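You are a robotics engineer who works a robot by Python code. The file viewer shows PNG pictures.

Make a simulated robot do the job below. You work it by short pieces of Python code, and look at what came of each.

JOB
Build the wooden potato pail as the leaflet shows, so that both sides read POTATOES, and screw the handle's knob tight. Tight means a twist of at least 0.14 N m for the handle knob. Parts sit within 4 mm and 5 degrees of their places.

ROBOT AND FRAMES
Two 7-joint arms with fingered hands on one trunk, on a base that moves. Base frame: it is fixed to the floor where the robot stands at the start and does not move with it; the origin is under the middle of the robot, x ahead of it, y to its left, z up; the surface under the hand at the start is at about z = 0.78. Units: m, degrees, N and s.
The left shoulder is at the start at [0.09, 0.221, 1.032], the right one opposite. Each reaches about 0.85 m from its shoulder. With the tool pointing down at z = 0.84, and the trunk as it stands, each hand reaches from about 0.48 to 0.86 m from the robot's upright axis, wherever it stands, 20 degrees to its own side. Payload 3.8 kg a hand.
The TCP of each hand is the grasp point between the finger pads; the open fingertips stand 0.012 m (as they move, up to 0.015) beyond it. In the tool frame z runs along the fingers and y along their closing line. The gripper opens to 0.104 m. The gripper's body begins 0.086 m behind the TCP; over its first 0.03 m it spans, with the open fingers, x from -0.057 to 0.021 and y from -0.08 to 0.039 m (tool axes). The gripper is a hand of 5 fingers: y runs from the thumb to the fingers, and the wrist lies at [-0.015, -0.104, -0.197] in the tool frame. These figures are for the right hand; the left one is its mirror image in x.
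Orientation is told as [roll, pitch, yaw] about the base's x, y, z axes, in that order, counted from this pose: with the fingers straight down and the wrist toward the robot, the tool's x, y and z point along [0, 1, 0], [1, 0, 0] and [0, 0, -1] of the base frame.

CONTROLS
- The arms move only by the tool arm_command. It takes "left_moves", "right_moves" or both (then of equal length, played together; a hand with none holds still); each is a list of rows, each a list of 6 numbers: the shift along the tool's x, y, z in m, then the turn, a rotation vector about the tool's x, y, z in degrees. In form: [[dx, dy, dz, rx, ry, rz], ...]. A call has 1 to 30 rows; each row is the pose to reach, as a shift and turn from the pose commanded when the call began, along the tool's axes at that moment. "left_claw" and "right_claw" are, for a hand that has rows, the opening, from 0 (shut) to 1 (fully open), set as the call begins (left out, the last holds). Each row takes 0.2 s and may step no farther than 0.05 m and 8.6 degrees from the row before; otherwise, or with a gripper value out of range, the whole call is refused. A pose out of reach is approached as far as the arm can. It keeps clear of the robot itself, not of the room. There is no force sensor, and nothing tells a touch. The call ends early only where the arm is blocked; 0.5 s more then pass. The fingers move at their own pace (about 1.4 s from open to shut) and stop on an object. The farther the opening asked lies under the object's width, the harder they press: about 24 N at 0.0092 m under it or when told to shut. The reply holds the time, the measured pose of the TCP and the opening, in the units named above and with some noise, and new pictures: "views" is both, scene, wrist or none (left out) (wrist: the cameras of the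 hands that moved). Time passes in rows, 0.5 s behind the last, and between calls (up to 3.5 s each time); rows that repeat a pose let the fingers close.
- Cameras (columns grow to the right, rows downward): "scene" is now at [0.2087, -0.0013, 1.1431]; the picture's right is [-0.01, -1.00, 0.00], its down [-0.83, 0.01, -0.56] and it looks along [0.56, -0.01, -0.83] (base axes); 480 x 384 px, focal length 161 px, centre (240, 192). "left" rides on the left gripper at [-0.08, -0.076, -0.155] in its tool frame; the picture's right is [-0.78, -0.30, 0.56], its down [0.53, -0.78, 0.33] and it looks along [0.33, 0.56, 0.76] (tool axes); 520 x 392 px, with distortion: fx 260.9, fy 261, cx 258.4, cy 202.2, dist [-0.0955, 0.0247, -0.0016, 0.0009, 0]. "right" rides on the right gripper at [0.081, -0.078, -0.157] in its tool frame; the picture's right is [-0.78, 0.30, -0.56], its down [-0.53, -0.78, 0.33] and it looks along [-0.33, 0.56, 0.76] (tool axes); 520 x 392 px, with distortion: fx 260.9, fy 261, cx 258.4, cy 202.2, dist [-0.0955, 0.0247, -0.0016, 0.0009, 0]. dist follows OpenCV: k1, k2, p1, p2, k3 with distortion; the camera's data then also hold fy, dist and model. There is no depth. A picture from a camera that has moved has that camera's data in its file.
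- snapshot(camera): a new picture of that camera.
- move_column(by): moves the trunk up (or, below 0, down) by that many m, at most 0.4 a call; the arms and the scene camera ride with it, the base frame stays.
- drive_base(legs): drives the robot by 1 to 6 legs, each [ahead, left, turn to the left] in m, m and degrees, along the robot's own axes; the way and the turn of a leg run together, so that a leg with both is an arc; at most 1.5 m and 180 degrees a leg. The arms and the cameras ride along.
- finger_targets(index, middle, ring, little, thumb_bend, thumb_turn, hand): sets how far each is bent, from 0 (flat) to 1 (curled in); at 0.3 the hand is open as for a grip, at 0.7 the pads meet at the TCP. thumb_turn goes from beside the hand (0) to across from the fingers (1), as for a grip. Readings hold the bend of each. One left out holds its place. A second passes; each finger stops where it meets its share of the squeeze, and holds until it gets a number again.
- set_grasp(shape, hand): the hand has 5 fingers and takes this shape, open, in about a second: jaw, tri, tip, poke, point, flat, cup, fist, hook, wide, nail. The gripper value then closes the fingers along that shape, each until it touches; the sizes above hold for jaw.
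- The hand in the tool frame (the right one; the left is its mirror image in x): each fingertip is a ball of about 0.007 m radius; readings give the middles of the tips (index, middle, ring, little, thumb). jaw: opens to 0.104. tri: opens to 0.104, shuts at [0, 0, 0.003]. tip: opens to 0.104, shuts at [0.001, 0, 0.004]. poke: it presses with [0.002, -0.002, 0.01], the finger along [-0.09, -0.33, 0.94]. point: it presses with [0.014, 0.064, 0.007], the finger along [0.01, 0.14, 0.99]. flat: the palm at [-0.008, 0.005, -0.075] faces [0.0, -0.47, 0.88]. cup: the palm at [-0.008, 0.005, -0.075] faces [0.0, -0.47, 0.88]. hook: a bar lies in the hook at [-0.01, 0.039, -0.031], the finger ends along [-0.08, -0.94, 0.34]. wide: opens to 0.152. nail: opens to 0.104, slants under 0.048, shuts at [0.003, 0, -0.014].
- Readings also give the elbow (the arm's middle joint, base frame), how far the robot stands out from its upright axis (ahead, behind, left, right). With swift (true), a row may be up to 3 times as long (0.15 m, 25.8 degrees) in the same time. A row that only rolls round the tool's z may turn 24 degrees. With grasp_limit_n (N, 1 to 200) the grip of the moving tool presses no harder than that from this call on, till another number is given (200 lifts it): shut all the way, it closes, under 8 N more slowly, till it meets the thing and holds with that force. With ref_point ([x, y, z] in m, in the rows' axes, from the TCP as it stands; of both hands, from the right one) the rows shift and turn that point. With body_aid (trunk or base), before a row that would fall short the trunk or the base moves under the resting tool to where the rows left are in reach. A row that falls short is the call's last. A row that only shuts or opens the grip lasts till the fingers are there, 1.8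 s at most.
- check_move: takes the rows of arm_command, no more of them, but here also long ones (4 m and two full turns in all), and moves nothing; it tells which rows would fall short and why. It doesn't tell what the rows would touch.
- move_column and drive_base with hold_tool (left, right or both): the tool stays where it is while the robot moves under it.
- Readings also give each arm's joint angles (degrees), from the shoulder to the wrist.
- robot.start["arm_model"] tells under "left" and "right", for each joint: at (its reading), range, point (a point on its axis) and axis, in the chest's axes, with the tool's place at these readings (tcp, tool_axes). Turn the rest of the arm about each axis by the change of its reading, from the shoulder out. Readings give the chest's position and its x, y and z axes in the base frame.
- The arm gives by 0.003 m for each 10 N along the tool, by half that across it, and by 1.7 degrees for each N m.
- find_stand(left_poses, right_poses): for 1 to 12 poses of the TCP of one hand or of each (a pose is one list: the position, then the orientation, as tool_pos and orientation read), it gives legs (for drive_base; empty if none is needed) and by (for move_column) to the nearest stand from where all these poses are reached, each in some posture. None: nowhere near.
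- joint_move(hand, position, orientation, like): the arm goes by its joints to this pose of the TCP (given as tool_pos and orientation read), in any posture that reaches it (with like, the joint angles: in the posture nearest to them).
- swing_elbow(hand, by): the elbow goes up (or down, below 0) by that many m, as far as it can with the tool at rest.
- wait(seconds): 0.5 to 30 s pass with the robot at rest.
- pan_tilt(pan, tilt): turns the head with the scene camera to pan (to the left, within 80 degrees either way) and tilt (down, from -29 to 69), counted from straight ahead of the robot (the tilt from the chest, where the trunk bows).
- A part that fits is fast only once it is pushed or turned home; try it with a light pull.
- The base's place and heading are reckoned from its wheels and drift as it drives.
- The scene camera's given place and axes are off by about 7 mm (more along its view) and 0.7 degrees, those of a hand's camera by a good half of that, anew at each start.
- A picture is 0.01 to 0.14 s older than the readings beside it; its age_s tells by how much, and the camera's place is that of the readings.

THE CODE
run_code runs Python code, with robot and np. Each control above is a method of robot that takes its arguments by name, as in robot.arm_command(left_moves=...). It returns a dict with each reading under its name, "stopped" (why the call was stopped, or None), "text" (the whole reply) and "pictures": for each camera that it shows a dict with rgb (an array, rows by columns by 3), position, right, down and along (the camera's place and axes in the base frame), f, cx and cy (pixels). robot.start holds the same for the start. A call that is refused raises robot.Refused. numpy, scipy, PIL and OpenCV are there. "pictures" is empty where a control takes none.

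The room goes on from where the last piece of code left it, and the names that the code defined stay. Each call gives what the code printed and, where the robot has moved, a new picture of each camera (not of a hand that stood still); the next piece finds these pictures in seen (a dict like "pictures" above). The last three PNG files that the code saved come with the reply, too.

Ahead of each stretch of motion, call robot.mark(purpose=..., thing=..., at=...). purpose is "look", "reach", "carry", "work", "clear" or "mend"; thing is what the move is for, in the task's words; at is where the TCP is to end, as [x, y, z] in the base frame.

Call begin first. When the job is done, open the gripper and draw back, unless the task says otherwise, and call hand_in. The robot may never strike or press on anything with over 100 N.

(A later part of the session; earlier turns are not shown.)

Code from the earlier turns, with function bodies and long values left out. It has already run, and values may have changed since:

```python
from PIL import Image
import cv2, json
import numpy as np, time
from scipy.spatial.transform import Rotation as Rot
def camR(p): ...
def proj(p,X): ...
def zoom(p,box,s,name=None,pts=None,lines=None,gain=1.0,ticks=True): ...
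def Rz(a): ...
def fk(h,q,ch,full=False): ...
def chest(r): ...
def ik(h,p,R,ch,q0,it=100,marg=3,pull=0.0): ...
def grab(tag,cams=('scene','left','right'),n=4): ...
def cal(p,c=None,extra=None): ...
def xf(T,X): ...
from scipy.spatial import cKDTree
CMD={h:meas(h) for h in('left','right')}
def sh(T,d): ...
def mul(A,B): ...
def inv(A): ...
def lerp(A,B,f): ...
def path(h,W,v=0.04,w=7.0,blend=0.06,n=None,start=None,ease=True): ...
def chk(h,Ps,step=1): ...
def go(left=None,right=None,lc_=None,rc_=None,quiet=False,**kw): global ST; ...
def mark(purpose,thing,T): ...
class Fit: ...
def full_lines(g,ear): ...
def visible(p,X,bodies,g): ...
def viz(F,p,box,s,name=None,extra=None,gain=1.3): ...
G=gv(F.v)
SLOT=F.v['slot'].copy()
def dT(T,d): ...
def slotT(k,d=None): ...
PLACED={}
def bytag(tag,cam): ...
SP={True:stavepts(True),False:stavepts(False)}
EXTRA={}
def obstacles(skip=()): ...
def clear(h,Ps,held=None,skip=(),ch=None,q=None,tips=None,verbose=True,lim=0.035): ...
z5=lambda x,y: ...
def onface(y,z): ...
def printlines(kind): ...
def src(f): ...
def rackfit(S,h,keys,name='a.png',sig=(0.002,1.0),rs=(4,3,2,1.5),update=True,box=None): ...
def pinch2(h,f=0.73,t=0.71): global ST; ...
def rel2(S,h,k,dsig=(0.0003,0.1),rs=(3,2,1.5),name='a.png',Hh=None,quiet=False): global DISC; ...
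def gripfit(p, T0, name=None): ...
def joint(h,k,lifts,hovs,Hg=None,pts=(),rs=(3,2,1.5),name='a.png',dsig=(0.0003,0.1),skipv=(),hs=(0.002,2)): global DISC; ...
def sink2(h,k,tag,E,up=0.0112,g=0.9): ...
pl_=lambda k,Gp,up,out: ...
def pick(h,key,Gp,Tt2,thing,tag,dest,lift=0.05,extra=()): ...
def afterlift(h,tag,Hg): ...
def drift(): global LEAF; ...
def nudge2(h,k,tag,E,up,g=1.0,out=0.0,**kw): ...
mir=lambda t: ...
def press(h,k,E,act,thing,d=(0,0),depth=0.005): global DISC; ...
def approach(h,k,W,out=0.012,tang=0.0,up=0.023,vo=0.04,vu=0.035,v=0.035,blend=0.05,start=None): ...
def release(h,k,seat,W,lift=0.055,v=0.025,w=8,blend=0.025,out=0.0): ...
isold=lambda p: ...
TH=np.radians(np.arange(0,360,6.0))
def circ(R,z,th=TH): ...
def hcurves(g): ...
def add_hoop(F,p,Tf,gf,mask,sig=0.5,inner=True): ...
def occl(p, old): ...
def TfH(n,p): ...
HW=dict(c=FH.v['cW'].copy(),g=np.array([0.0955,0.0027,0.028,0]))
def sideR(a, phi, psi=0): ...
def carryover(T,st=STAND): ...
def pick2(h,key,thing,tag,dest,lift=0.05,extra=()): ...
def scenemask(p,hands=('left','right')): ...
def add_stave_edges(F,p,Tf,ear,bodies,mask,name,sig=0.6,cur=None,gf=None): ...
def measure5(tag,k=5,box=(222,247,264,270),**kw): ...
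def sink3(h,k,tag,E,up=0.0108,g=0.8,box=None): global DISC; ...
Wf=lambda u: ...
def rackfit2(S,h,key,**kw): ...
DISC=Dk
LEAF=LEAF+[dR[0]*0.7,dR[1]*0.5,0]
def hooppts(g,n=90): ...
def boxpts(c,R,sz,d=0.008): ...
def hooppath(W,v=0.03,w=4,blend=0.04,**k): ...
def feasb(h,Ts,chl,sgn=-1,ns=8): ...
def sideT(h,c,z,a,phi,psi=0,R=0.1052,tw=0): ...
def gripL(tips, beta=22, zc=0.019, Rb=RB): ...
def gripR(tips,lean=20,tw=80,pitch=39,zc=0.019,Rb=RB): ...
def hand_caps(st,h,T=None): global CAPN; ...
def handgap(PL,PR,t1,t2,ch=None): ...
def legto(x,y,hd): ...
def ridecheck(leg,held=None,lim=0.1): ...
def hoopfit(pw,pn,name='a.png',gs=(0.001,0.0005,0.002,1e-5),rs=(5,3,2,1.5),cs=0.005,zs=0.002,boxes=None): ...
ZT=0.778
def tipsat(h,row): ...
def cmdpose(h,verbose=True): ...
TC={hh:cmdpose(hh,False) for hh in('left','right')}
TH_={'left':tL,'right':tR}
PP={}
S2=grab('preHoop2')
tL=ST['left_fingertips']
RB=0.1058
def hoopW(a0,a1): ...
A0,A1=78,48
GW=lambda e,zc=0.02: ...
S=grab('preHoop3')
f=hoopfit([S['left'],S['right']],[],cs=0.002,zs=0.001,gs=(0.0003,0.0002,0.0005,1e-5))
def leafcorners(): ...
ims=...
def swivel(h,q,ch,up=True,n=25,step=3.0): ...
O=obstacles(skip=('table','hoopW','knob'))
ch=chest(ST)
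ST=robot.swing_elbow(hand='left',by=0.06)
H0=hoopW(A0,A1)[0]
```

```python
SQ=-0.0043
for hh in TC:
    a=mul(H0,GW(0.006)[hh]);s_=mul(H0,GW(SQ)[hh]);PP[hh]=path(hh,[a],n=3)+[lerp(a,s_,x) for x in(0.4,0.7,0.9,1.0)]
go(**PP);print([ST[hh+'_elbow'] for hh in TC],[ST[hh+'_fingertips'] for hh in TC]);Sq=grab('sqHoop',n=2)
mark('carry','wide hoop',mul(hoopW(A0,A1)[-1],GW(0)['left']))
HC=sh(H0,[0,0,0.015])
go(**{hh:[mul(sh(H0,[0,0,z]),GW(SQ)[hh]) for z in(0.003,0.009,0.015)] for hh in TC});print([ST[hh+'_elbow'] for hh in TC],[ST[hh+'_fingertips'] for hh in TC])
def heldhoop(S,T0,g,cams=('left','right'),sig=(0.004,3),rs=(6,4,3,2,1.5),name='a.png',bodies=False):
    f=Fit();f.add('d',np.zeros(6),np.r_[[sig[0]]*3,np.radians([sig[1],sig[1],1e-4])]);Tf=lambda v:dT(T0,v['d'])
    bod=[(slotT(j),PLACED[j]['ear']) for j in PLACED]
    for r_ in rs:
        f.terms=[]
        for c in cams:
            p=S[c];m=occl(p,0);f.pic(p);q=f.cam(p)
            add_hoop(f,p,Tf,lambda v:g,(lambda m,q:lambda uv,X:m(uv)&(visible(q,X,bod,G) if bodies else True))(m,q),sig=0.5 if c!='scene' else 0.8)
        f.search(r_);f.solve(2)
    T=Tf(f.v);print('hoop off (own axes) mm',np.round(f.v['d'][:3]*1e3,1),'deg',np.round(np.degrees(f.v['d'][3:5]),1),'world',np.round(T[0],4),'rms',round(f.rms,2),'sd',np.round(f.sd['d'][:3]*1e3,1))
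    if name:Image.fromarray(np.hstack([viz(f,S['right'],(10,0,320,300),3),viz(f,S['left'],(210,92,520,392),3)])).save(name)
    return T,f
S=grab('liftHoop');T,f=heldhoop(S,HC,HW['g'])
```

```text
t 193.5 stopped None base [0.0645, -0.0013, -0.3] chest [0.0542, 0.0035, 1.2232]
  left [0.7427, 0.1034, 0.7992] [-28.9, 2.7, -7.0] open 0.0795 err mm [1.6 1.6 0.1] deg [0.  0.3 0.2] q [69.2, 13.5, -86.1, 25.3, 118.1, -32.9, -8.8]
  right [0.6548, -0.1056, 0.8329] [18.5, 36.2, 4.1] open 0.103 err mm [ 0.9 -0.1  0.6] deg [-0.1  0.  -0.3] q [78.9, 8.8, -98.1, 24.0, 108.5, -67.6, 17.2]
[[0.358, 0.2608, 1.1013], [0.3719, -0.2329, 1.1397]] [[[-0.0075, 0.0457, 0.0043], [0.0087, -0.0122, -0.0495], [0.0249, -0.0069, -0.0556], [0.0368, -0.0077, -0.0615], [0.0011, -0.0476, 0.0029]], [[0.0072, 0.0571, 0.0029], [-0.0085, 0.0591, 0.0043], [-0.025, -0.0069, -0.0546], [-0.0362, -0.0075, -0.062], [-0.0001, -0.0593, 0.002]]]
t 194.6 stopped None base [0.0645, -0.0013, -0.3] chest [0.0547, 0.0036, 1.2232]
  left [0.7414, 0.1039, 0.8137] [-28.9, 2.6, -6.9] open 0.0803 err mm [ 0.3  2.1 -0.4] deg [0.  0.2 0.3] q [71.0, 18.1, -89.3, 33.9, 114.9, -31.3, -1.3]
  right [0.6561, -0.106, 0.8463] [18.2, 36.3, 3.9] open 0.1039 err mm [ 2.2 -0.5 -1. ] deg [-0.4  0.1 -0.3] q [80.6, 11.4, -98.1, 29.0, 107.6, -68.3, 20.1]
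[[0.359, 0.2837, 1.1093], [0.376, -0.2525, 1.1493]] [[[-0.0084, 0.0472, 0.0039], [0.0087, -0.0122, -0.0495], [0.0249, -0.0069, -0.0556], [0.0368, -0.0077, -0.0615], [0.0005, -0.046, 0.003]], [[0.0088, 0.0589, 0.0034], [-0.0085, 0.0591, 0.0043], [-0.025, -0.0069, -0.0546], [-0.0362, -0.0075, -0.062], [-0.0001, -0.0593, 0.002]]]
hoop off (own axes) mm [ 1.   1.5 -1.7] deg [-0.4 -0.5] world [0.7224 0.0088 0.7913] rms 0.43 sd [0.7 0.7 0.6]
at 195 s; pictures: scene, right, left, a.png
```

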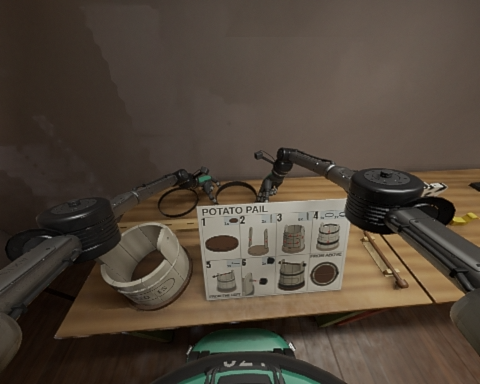

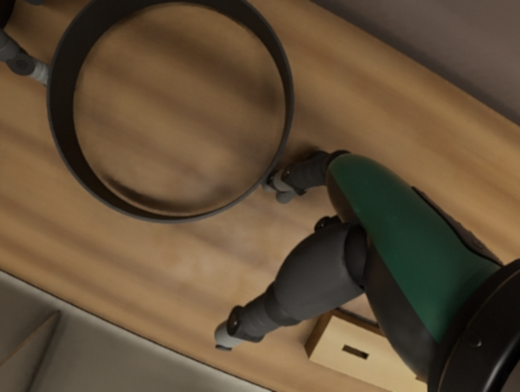

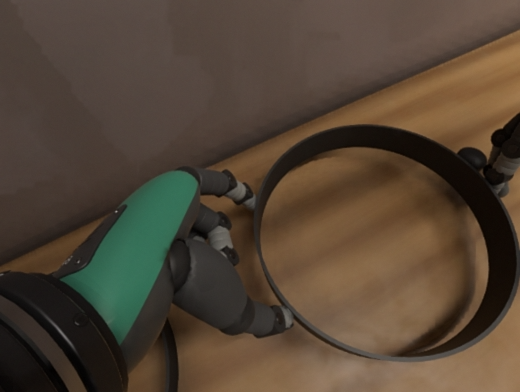

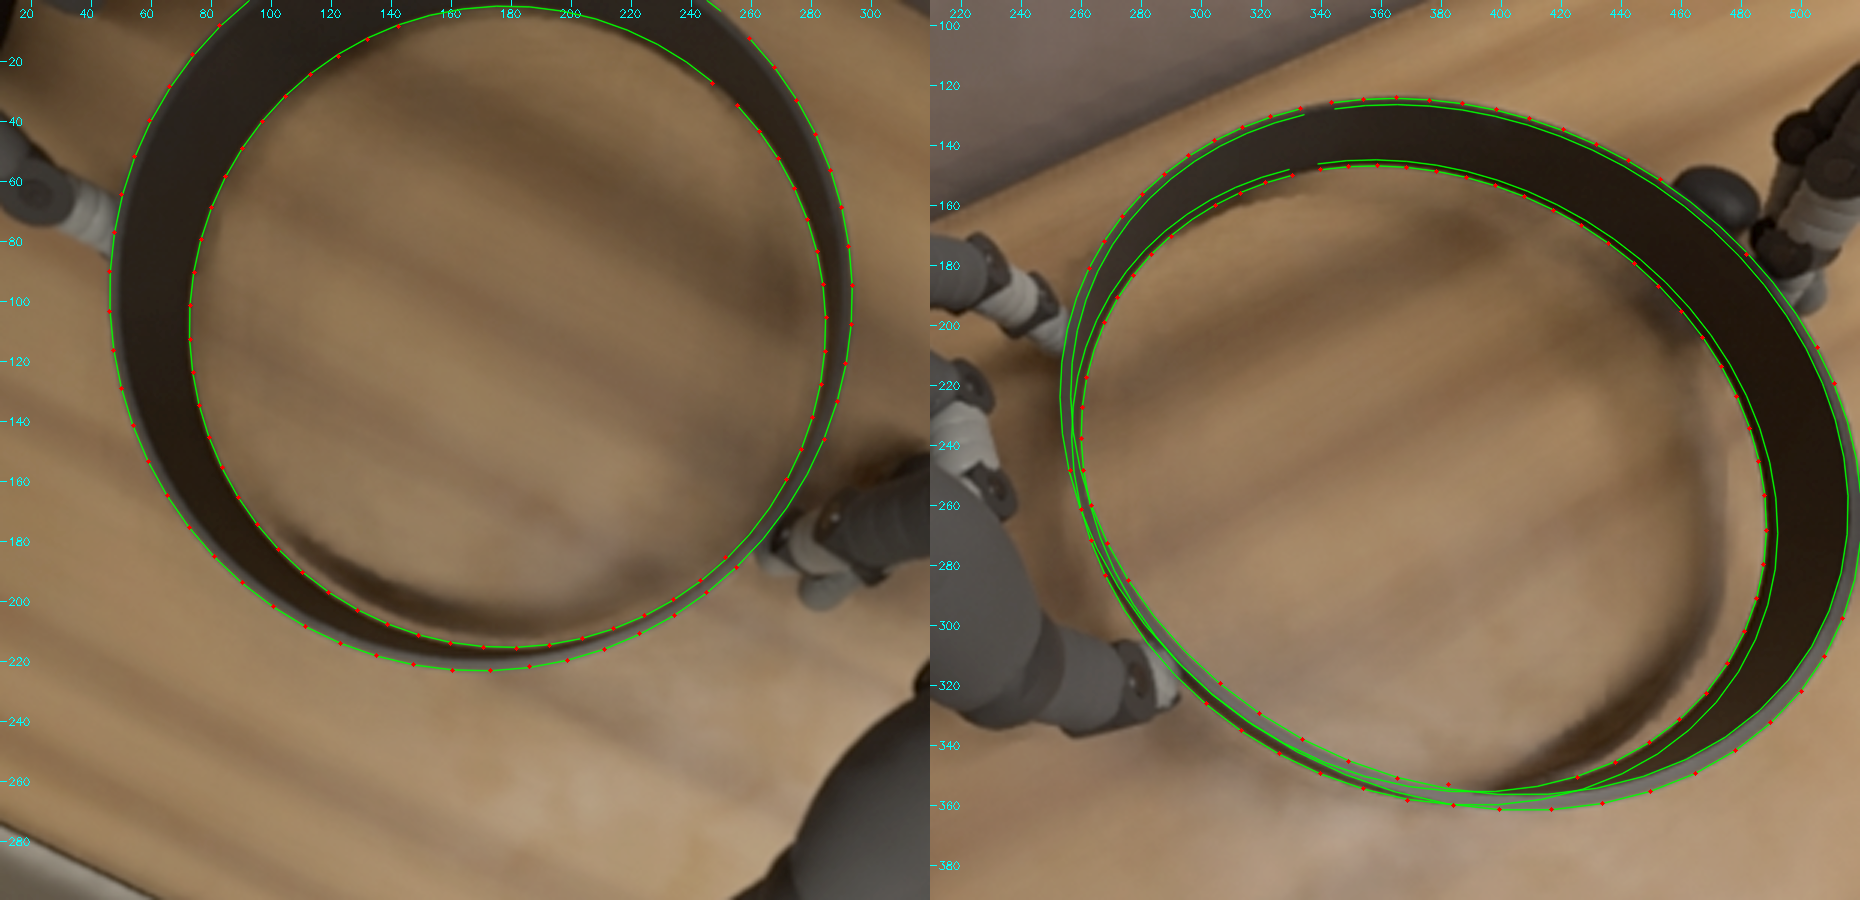

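```python
SQ=-0.0057;Wp=hoopW(A0,A1);Wp[0]=HC;Wp[4]=sh(Wp[4],[0,0,0.002]);P=hooppath(Wp[:5],v=0.021,w=2.5,blend=0.06);del EXTRA['hoopW']
G_=GW(SQ);PP={hh:[mul(HC,G_[hh])]+[mul(p,G_[hh]) for p in P] for hh in TC}
trs={}
for hh in TC:
    b_,trs[hh]=clear(hh,PP[hh],tips=TH_[hh],lim=0.05);Q=np.array([t[0] for t in trs[hh]]);print('   ',np.round(Q.min(0)),np.round(Q.max(0)),'max step',np.abs(np.diff(Q,axis=0)).max(0).round())
    r=chk(hh,PP[hh]+[mul(sh(Wp[5],[0,0,z]),G_[hh]) for z in(0.18,0.1,0.0)]);print(r[:r.index('\n')])
O=obstacles(skip=('table',));X=hooppts(HW['g']);print({k:round(min(t.query(xf(p,X))[0].min() for p in P)*1e3) for k,t in O.items()},len(P),handgap(PP['left'],PP['right'],trs['right'],trs['left']))
```

```text
left 30 rows; ik err 0.0 q end [ 63.  92. -57. 103. 131. -71. -22.] | table-thb 24@0, slot2-elbow 27@1
    [ 63.  18. -88.  34. 102. -75. -22.] [ 77.  92. -56. 103. 131. -32.  13.] max step [2. 4. 2. 6. 3. 3. 5.]
every row is in reach
right 30 rows; ik err 0.0 q end [112.  -0. -85. 113.  96. -80. 151.] | knob-f1 18@0, table-f1 20@0, leaf-f1 30@21, slot6-f1 35@25
    [ 80.  -0. -96.  30.  92. -82.  20.] [112.  23. -85. 113. 106. -68. 151.] max step [2. 3. 1. 6. 2. 1. 5.]
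every row is in reach
{'leaf': 52, 'slot2': 26, 'slot6': 26, 'slot1': 84, 'slot0': 69, 'slot7': 69, 'slot3': 94, 'slot5': 94, 'slot4': 94, 'hoopN': 94, 'rackL': 88, 'rackR': 129, 'knob': 25} 29 0.061930353846457495
at 195 s; pictures: scene
```

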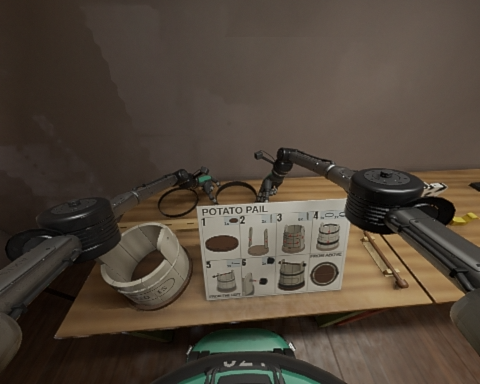

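```python
go(**PP);HC=Wp[4];print([ST[hh+'_elbow'] for hh in TC],[ST[hh+'_fingertips'] for hh in TC])
S=grab('overHoop');T,f=heldhoop(S,HC,HW['g'],name=None)
Image.fromarray(np.hstack([viz(f,S['right'],(10,0,320,300),3),viz(f,S['left'],(210,92,520,392),3)])).save('a.png')
```

```text
t 201.1 stopped None base [0.0645, -0.0013, -0.3] chest [0.0529, 0.003, 1.2234]
  left [0.458, 0.3373, 1.0661] [-28.8, 2.4, -36.9] open 0.0813 err mm [ 1.2 -0.2  0.3] deg [ 0.1 -0.1  0.3] q [85.9, 91.5, -79.8, 102.3, 129.6, -71.1, -21.5]
  right [0.2772, 0.2034, 1.098] [18.0, 36.5, -26.2] open 0.1023 err mm [-2.3 -0.4 -1.1] deg [-0.3  0.5 -0.3] q [124.6, -0.1, -92.2, 112.7, 105.7, -68.4, 149.5]
[[0.1171, 0.5177, 1.2233], [0.3436, -0.1897, 1.3682]] [[[-0.0079, 0.0476, 0.004], [0.0087, -0.0122, -0.0495], [0.0249, -0.0069, -0.0556], [0.0368, -0.0077, -0.0615], [0.0033, -0.048, 0.0014]], [[0.0101, 0.0581, 0.0026], [-0.0085, 0.0591, 0.0043], [-0.025, -0.0069, -0.0546], [-0.0362, -0.0075, -0.062], [-0.0001, -0.0593, 0.002]]]
hoop off (own axes) mm [ 0.4  0.4 -3.7] deg [-0.8 -1.2] world [0.3938 0.2671 1.0411] rms 0.41 sd [0.7 0.7 0.7]
at 201 s; pictures: scene, right, left, a.png
```

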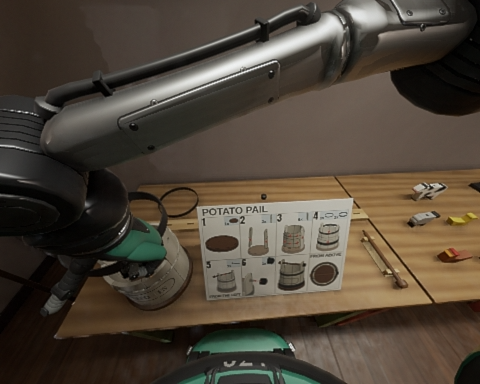

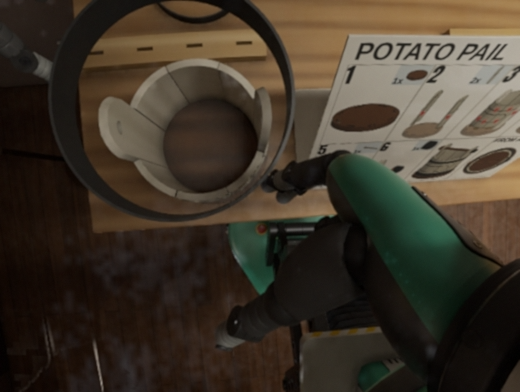

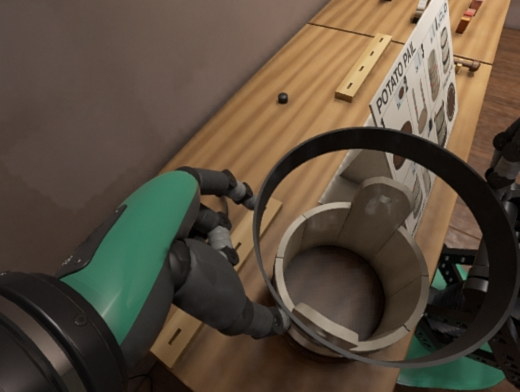

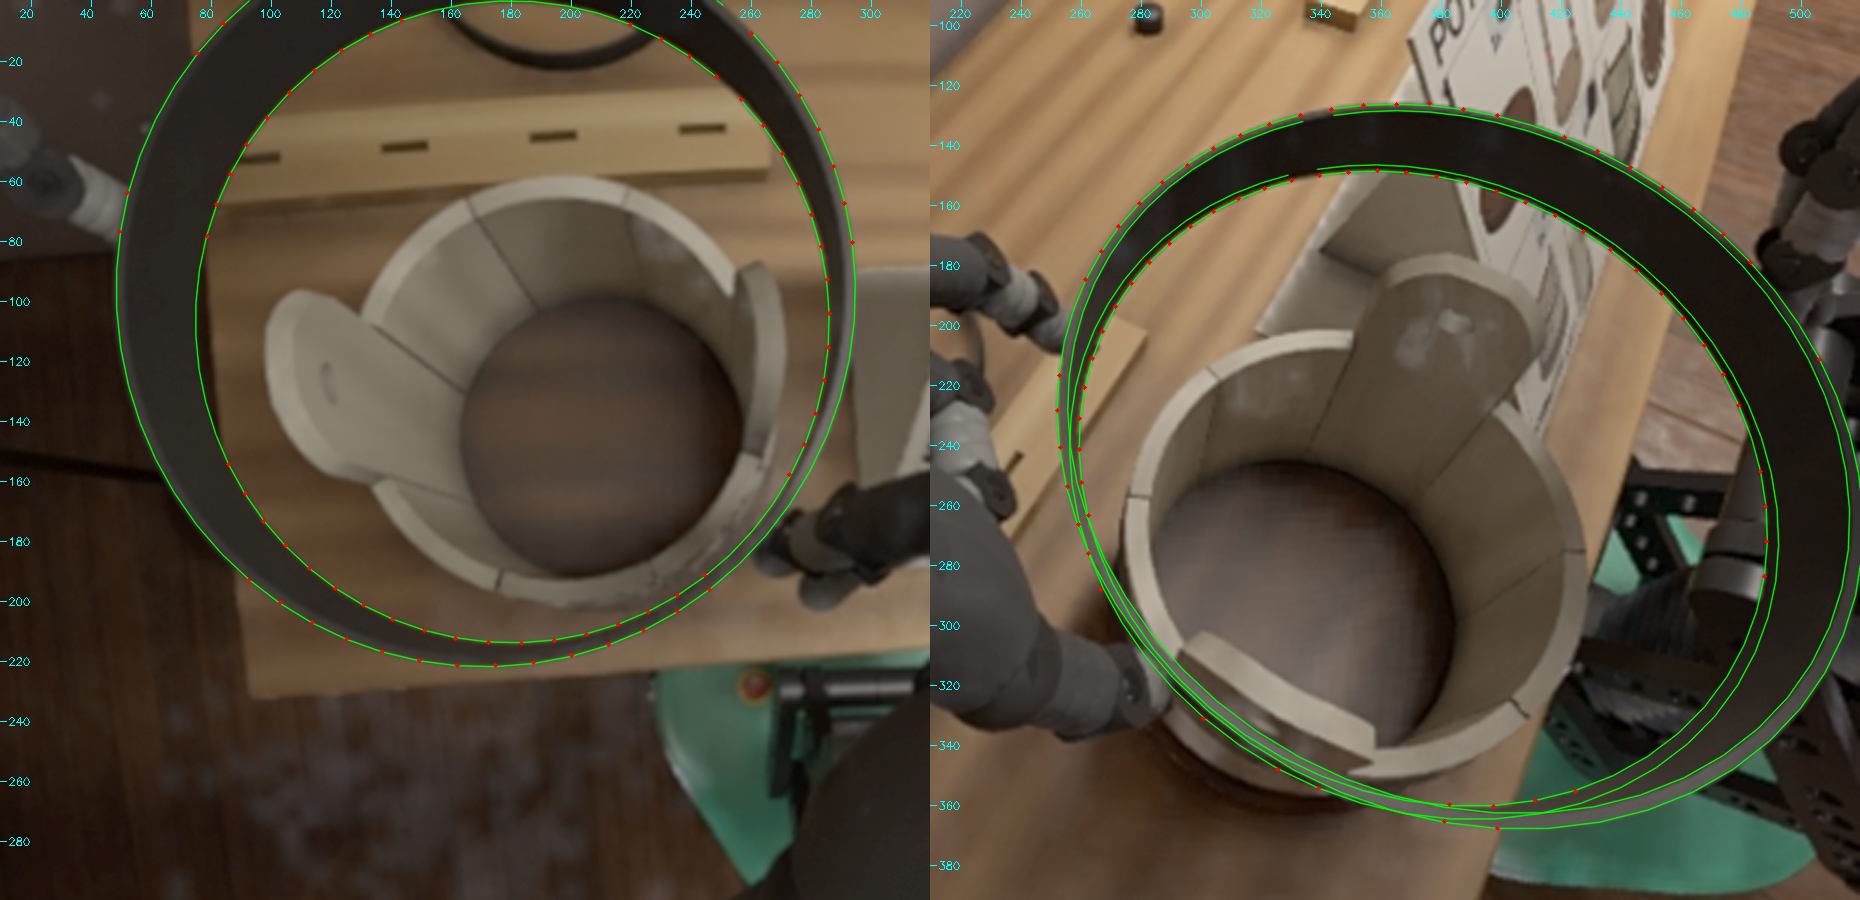

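```python
def hoopmask(q,T,g):
    C=hcurves(g);U={k:proj(q,xf(T,c)) for k,c in C.items()};H_,W_=q['rgb'].shape[:2];im=np.zeros((H_,W_),np.uint8);n=len(TH)
    for i in range(n):
        j=(i+1)%n;pp=np.array([U[k][a] for k in U for a in(i,j)])
        if np.abs(pp).max()<3000:cv2.fillConvexPoly(im,cv2.convexHull(np.round(pp).astype(np.int32)),1)
    im=cv2.dilate(im,np.ones((9,9),np.uint8));return lambda uv:im[np.clip(np.round(uv[:,1]).astype(int),0,H_-1),np.clip(np.round(uv[:,0]).astype(int),0,W_-1)]==0
def hoopvs(S,T0,g,cams=('left','right'),sig=(0.003,2),dsig=(0.002,0.5),rs=(5,3,2,1.5),name='a.png',others=(),boxes=None,rim=True):
    global DISC
    f=Fit();f.add('d',np.zeros(6),np.r_[[sig[0]]*3,np.radians([sig[1],sig[1],1e-4])]);Tf=lambda v:dT(T0,v['d']);f.add('disc',DISC,[dsig[0],dsig[0],0.0004,dsig[1],1e-6]);f.add('slot',SLOT,1e-6)
    for j in PLACED:f.add('pl%d'%j,np.zeros(6),np.r_[[.0004]*3,np.radians([.4,.6,.9])])
    Pf=lambda j:lambda v:dT(slotT(j,v['disc']),v['pl%d'%j])
    for r_ in rs:
        f.terms=[];bod=[(Pf(j)(f.v),PLACED[j]['ear']) for j in PLACED]
        for c in cams:
            p=S[c];m=occl(p,0);f.pic(p);q=f.cam(p);hm=[hoopmask(q,Tf(f.v),g)]+[hoopmask(q,*o) for o in others]
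            add_hoop(f,p,Tf,lambda v:g,(lambda m,q:lambda uv,X:m(uv)&visible(q,X,bod,G))(m,q),sig=0.5 if c!='scene' else 0.8)
            mm=(lambda m,hm:lambda uv:m(uv)&np.all([a(uv) for a in hm],0))(m,hm)
            for j in PLACED:add_stave_edges(f,p,Pf(j),PLACED[j]['ear'],bod,mm,'pl',sig=0.8,gf=lambda v:G,cur=['ibot','to','ti'])
        f.search(r_);f.solve(2)
    T=Tf(f.v);d=f.v['disc'];e=T[0]-d[:3];tilt=np.degrees(np.r_[-T[1][1,2],T[1][0,2]])
    print('hoop - base mm',np.round(e*1e3,1),'tilt x,y',np.round(tilt,1),'| vs expected',np.round(f.v['d'][:3]*1e3,1),'| disc moved',np.round((d-DISC)[:3]*1e3,1),round(d[3]-DISC[3],2),'rms',round(f.rms,2),'sd',np.round(f.sd['d'][:3]*1e3,1));DISC=d.copy()
    if name:
        bx=boxes or {'right':(10,0,320,300),'left':(210,92,520,392)};Image.fromarray(np.hstack([viz(f,S[c],bx[c],900/(bx[c][3]-bx[c][1]),gain=1.6) for c in bx])).save(name)
    return T,f
def aim(HC,T,z):
    Doff=mul(inv(HC),T);des=(np.r_[DISC[:2],DISC[2]+z],Rz(A1-90));return mul(des,inv(Doff)),des
T,f=hoopvs(S,T,HW['g'],name='b.png')
a1_,_=aim(HC,T,0.225);a2_,des=aim(HC,T,0.03);P=hooppath([HC,a1_,a2_],v=0.018,blend=0.02)
PP={hh:[mul(p,G_[hh]) for p in P] for hh in TC};ok=True
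for hh in TC:b_,trs[hh]=clear(hh,PP[hh],tips=TH_[hh],lim=0.03)
if np.linalg.norm(a1_[0][:2]-HC[0][:2])<0.007 and f.rms<0.9:
    go(**PP);HC=a2_;S=grab('lowHoop');T,f=hoopvs(S,des,HW['g'],dsig=(0.001,0.3))
```

```text
hoop - base mm [  1.9   0.1 239.4] tilt x,y [-1.3 -0.5] | vs expected [0.1 0.2 0.7] | disc moved [-1.2 -0.  -0.4] -0.09 rms 0.37 sd [0.6 0.6 0.4]
left 14 rows; ik err 0.0 q end [ 61.  82. -85.  92. 133. -50. -44.] | slot2-thb -3@13, slot0-f0 -2@13, slot1-thb 2@13
right 14 rows; ik err 0.0 q end [  89.   -3. -108.  111.   64.  -67.  158.] | slot5-f0 -0@13, slot6-f0 14@13
t 204.4 stopped None base [0.0645, -0.0013, -0.3] chest [0.0543, 0.0024, 1.2218]
  left [0.4574, 0.3383, 0.8565] [-28.2, 3.5, -37.2] open 0.0805 err mm [ 2.4  1.5 -1. ] deg [-0.1 -0.   0. ] q [74.1, 81.7, -99.5, 91.8, 136.0, -48.9, -45.4]
  right [0.2787, 0.1996, 0.8894] [19.7, 37.4, -25.1] open 0.1025 err mm [ 0.6 -2.8  0.2] deg [ 0.   0.3 -0.2] q [81.0, 0.0, -103.5, 111.9, 59.4, -73.9, 154.2]
hoop - base mm [-0.8 -1.8 30.4] tilt x,y [-0.8 -1.5] | vs expected [ 0.8 -2.   0.4] | disc moved [-0.  -0.2 -0. ] 0.02 rms 0.53 sd [0.6 0.6 1.4]
at 205 s; pictures: scene, right, left, b.png, a.png
```

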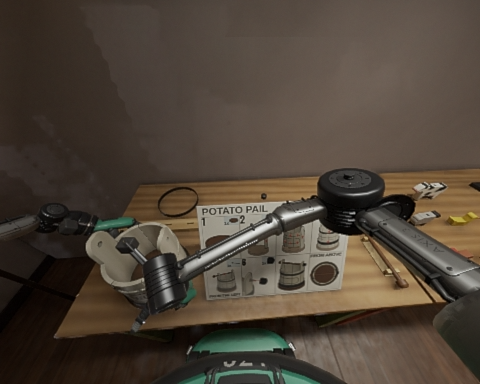

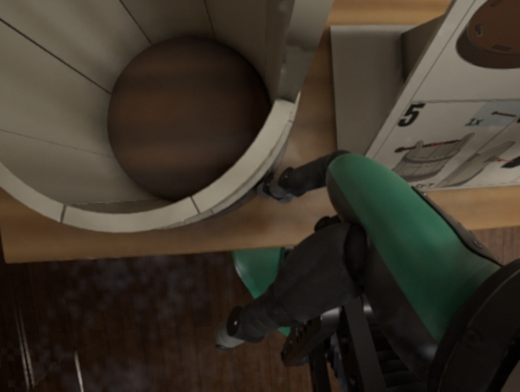

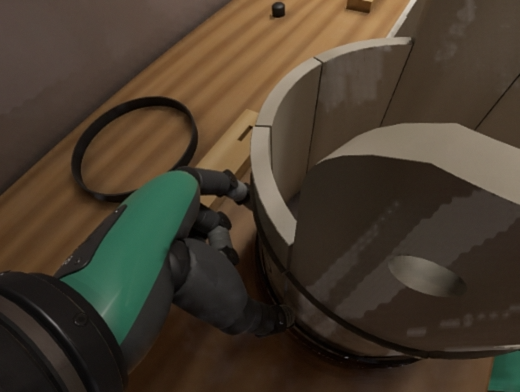

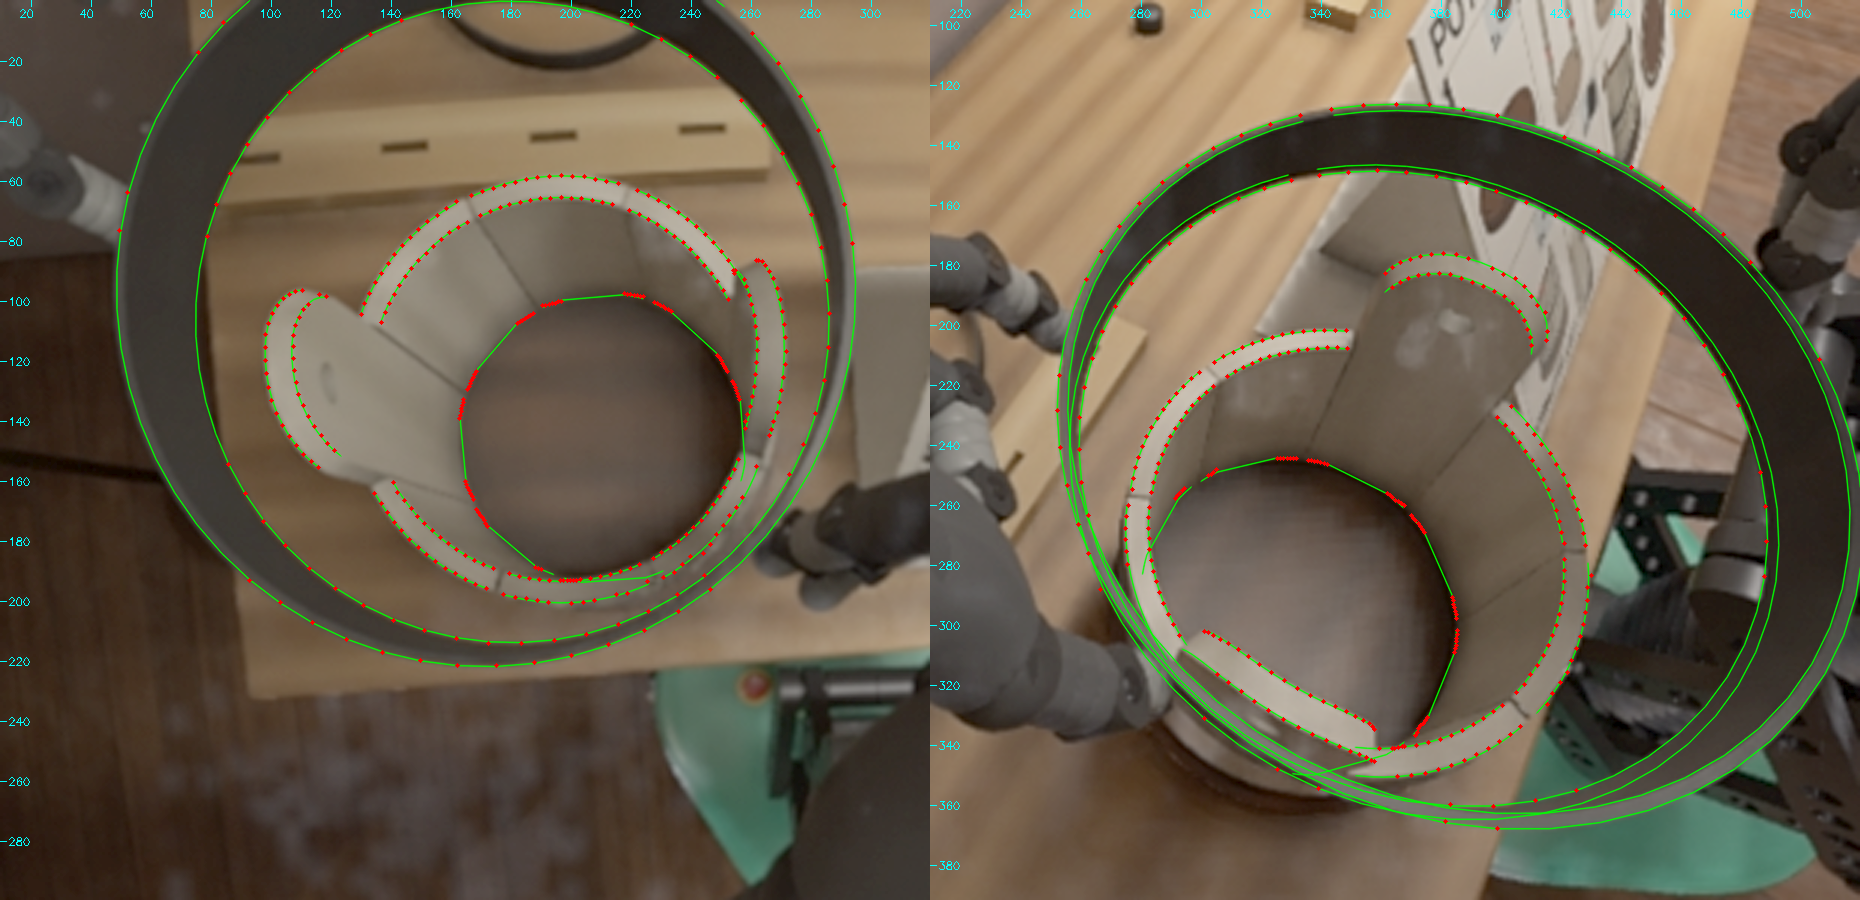

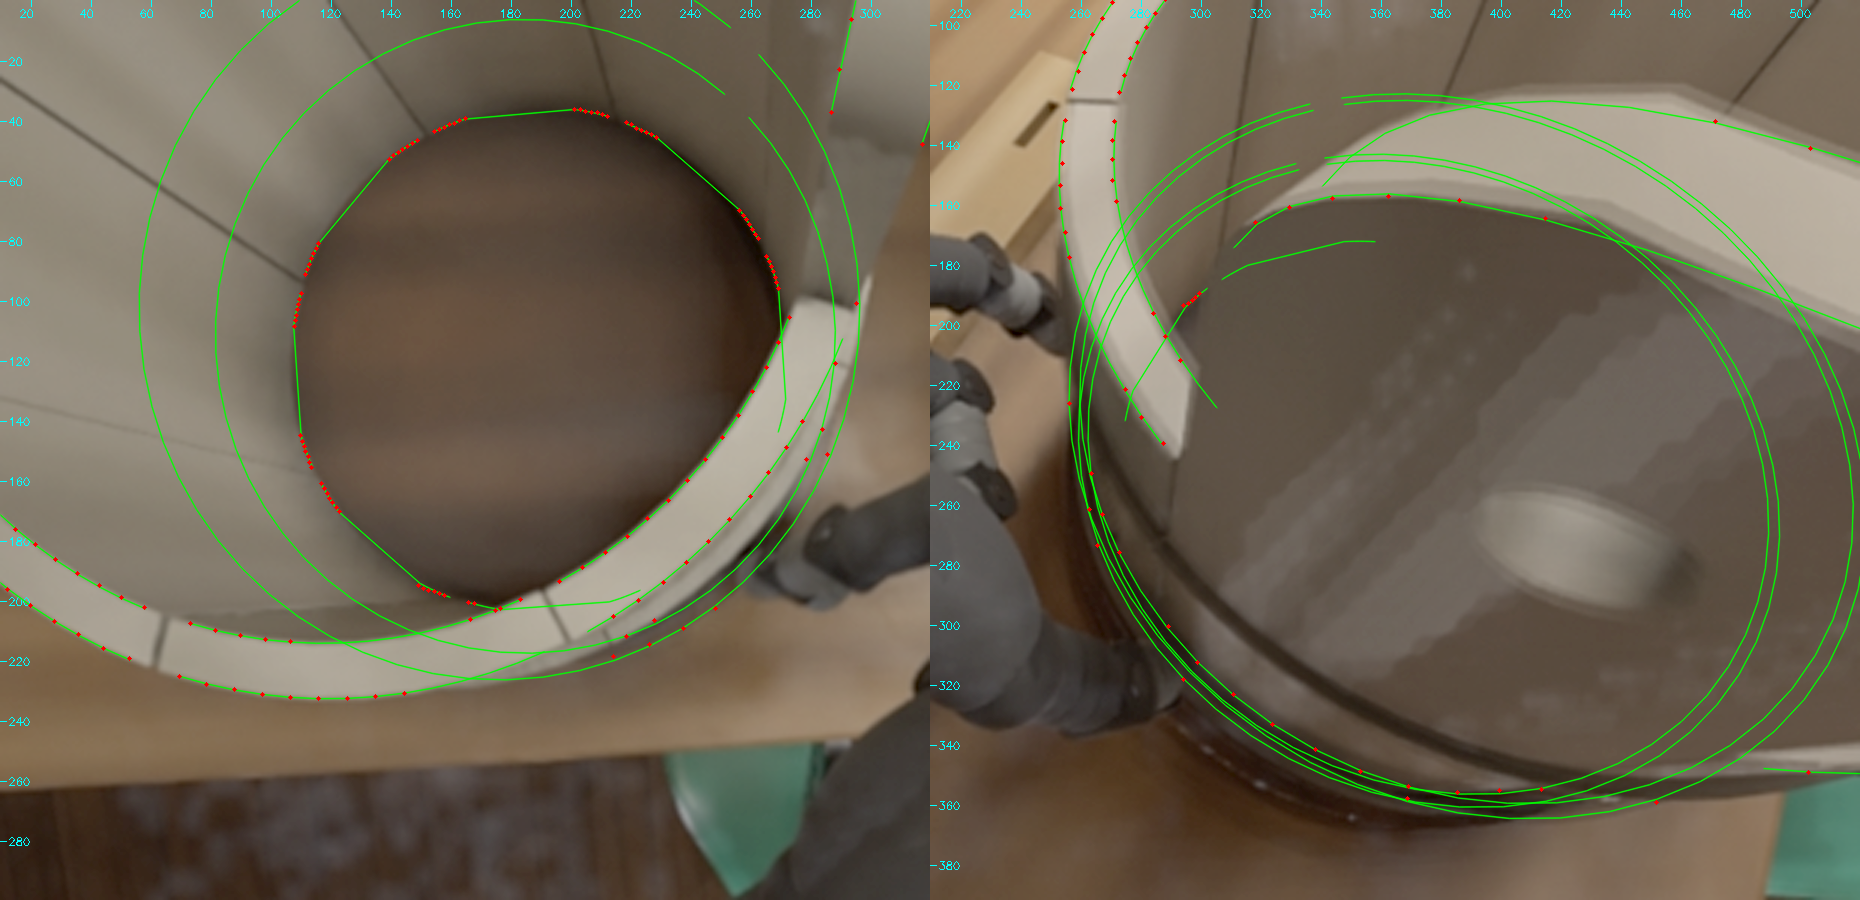

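```python
a3=sh(HC,[0.0,0.0005,-0.031]);a4=sh(a3,[0,0,-0.004]);P=[lerp(HC,a3,x) for x in(0.25,0.55,0.8,1.0)]+[a4]
PP={hh:[mul(p,G_[hh]) for p in P] for hh in TC}
for hh in TC:b_,trs[hh]=clear(hh,PP[hh],tips=TH_[hh],lim=0.045);print({k:round(v[0]*1e3) for k,v in b_.items() if v[2] in('cam','brk','wrist','palm')})
E2t=cKDTree(xf(slotT(2),SP[True]));dcam=E2t.query(cal(S['left'])['position']+[0,0,-0.035])[0];print('left lens to ear at the end',dcam)
if dcam>0.03:
    mark('work','wide hoop',PP['left'][-1]);go(**PP);HC=a4;print([ST[hh+'_fingertips'] for hh in TC])
    S=grab('seatHoop');T,f=hoopvs(S,(DISC[:3].copy(),Rz(A1-90)),HW['g'],dsig=(0.001,0.3),sig=(0.001,0.5),rs=(2,1.5))
    zoom(S['scene'],(80,210,200,320),8,'b.png',gain=1.6)
```

```text
left 5 rows; ik err 0.0 q end [ 63.  79. -91.  88. 137. -47. -49.] | slot2-thb -4@4, slot0-f0 -3@3, slot1-f0 1@3, table-thb 33@4
{('slot5', 'hand'): 151, ('slot4', 'hand'): 107}
right 5 rows; ik err 0.0 q end [  68.    1. -101.  108.   49.  -78.  148.] | slot5-f0 -2@4, slot6-f0 13@4, table-f1 26@4, slot4-f0 31@3, leaf-f2 45@4
{('slot2', 'hand'): 116, ('slot1', 'hand'): 161}
left lens to ear at the end 0.02841948862155828
at 205 s; pictures: none, as the robot has not moved
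```

```python
gl2=gripL(tL,beta=32,Rb=RB+SQ,zc=0.02)
PP['left']=[mul(p,lerp(G_['left'],gl2,x)) for p,x in zip(P,(0.3,0.6,0.9,1,1))]
q=cal(S['left']);M=mul(PP['left'][-1],inv(CMD['left']));Cw=mul(M,(q['position'],camR(q).T));Xc=xf(inv(Cw),xf(slotT(2),SP[True]))
dbox=np.linalg.norm(np.maximum(np.abs(Xc-[0,0,-0.018])-[0.025,0.025,0.022],0),axis=1).min();print('lens',np.linalg.norm(Xc,axis=1).min(),'box',dbox)
if dbox>0.008:
    mark('work','wide hoop',PP['left'][-1]);go(**PP);HC=a4;G_['left']=gl2;print([ST[hh+'_fingertips'] for hh in TC])
    S=grab('seatHoop');T,f=hoopvs(S,(DISC[:3].copy(),Rz(A1-90)),HW['g'],dsig=(0.001,0.3),sig=(0.001,0.5),rs=(2,1.5))
    zoom(S['scene'],(80,210,200,320),8,'b.png',gain=1.6)
```

```text
lens 0.03700134499275277 box 0.0037612789867403043
at 205 s; pictures: none, as the robot has not moved
```

```python
ims=[]
for t,hh in(('atA','left'),('atA','right'),('hovPOL','left')):
    ps_=cal(bytag(t,'scene'));qc=cal(bytag(t,hh));Cw_=(qc['position'],camR(qc).T);c=proj(ps_,qc['position'])
    cs_=np.array([[x,y,z] for z in(0.003,-0.03) for x,y in((-1,-1),(1,-1),(1,1),(-1,1),(-1,-1))])*[0.017,0.017,1];X=xf(Cw_,cs_)
    ims.append(zoom(ps_,(c[0]-20,c[1]-20,c[0]+20,c[1]+20),14,lines=[(X[:5],1),(X[5:],0)],gain=1.8)[:560,:560])
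Image.fromarray(np.hstack(ims)).save('a.png')
print(np.linalg.norm(np.maximum(np.abs(Xc-[0,0,-0.0135])-[0.018,0.018,0.0165],0),axis=1).min(),np.round(Xc[np.linalg.norm(Xc,axis=1).argmin()],3))
```

```text
0.01228952155287821 [ 0.027 -0.022  0.014]
at 205 s; pictures: a.png
```

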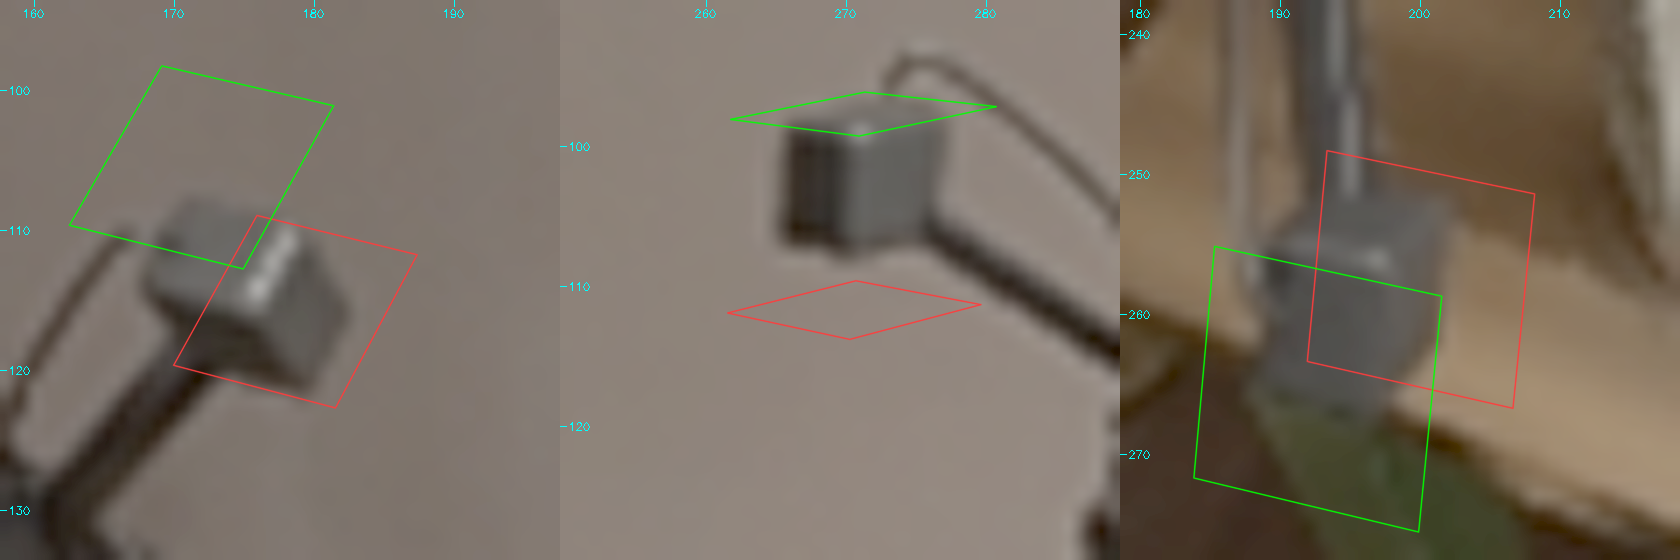

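```python
mark('work','wide hoop',PP['left'][-1]);go(**PP);HC=a4;G_['left']=gl2;print([ST[hh+'_fingertips'] for hh in TC])
S=grab('seatHoop');T,f=hoopvs(S,(DISC[:3].copy(),Rz(A1-90)),HW['g'],dsig=(0.001,0.3),sig=(0.001,0.5),rs=(2,1.5))
Image.fromarray(np.hstack([zoom(S['scene'],(80,210,200,320),7,gain=1.8),zoom(cal(S['scene']),(80,210,200,320),7,gain=1.8,lines=[xf(T,c) for c in hcurves(HW['g']).values()][:2])])).save('b.png')
```

```text
t 206.5 stopped None base [0.0646, -0.0014, -0.3] chest [0.0507, -0.0005, 1.2232]
  left [0.4585, 0.3409, 0.833] [-30.7, 5.1, -37.6] open 0.0825 err mm [ 3.5  3.6 10.8] deg [ 1.1  0.7 -0.3] q [71.2, 76.6, -100.2, 84.0, 140.5, -51.1, -49.3]
  right [0.281, 0.1992, 0.8698] [21.8, 34.1, -24.9] open 0.103 err mm [ 2.9 -3.7 15.6] deg [ 0.2 -3.4 -1.2] q [72.6, 0.5, -102.7, 110.6, 49.4, -78.6, 152.8]
[[[-0.0094, 0.0466, 0.0031], [0.0087, -0.0122, -0.0495], [0.0249, -0.0069, -0.0556], [0.0368, -0.0077, -0.0615], [-0.0031, -0.0496, 0.0018]], [[0.0102, 0.0518, 0.0048], [-0.0085, 0.0591, 0.0043], [-0.025, -0.0069, -0.0546], [-0.0362, -0.0075, -0.062], [-0.0001, -0.0593, 0.002]]]
hoop - base mm [ 0.5 -0.4  1.1] tilt x,y [-0.4 -0.3] | vs expected [0.4 0.  1.2] | disc moved [-0.2  0.1  0.1] -0.0 rms 0.48 sd [0.5 0.5 0.8]
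at 206 s; pictures: scene, right, left, a.png, b.png
```

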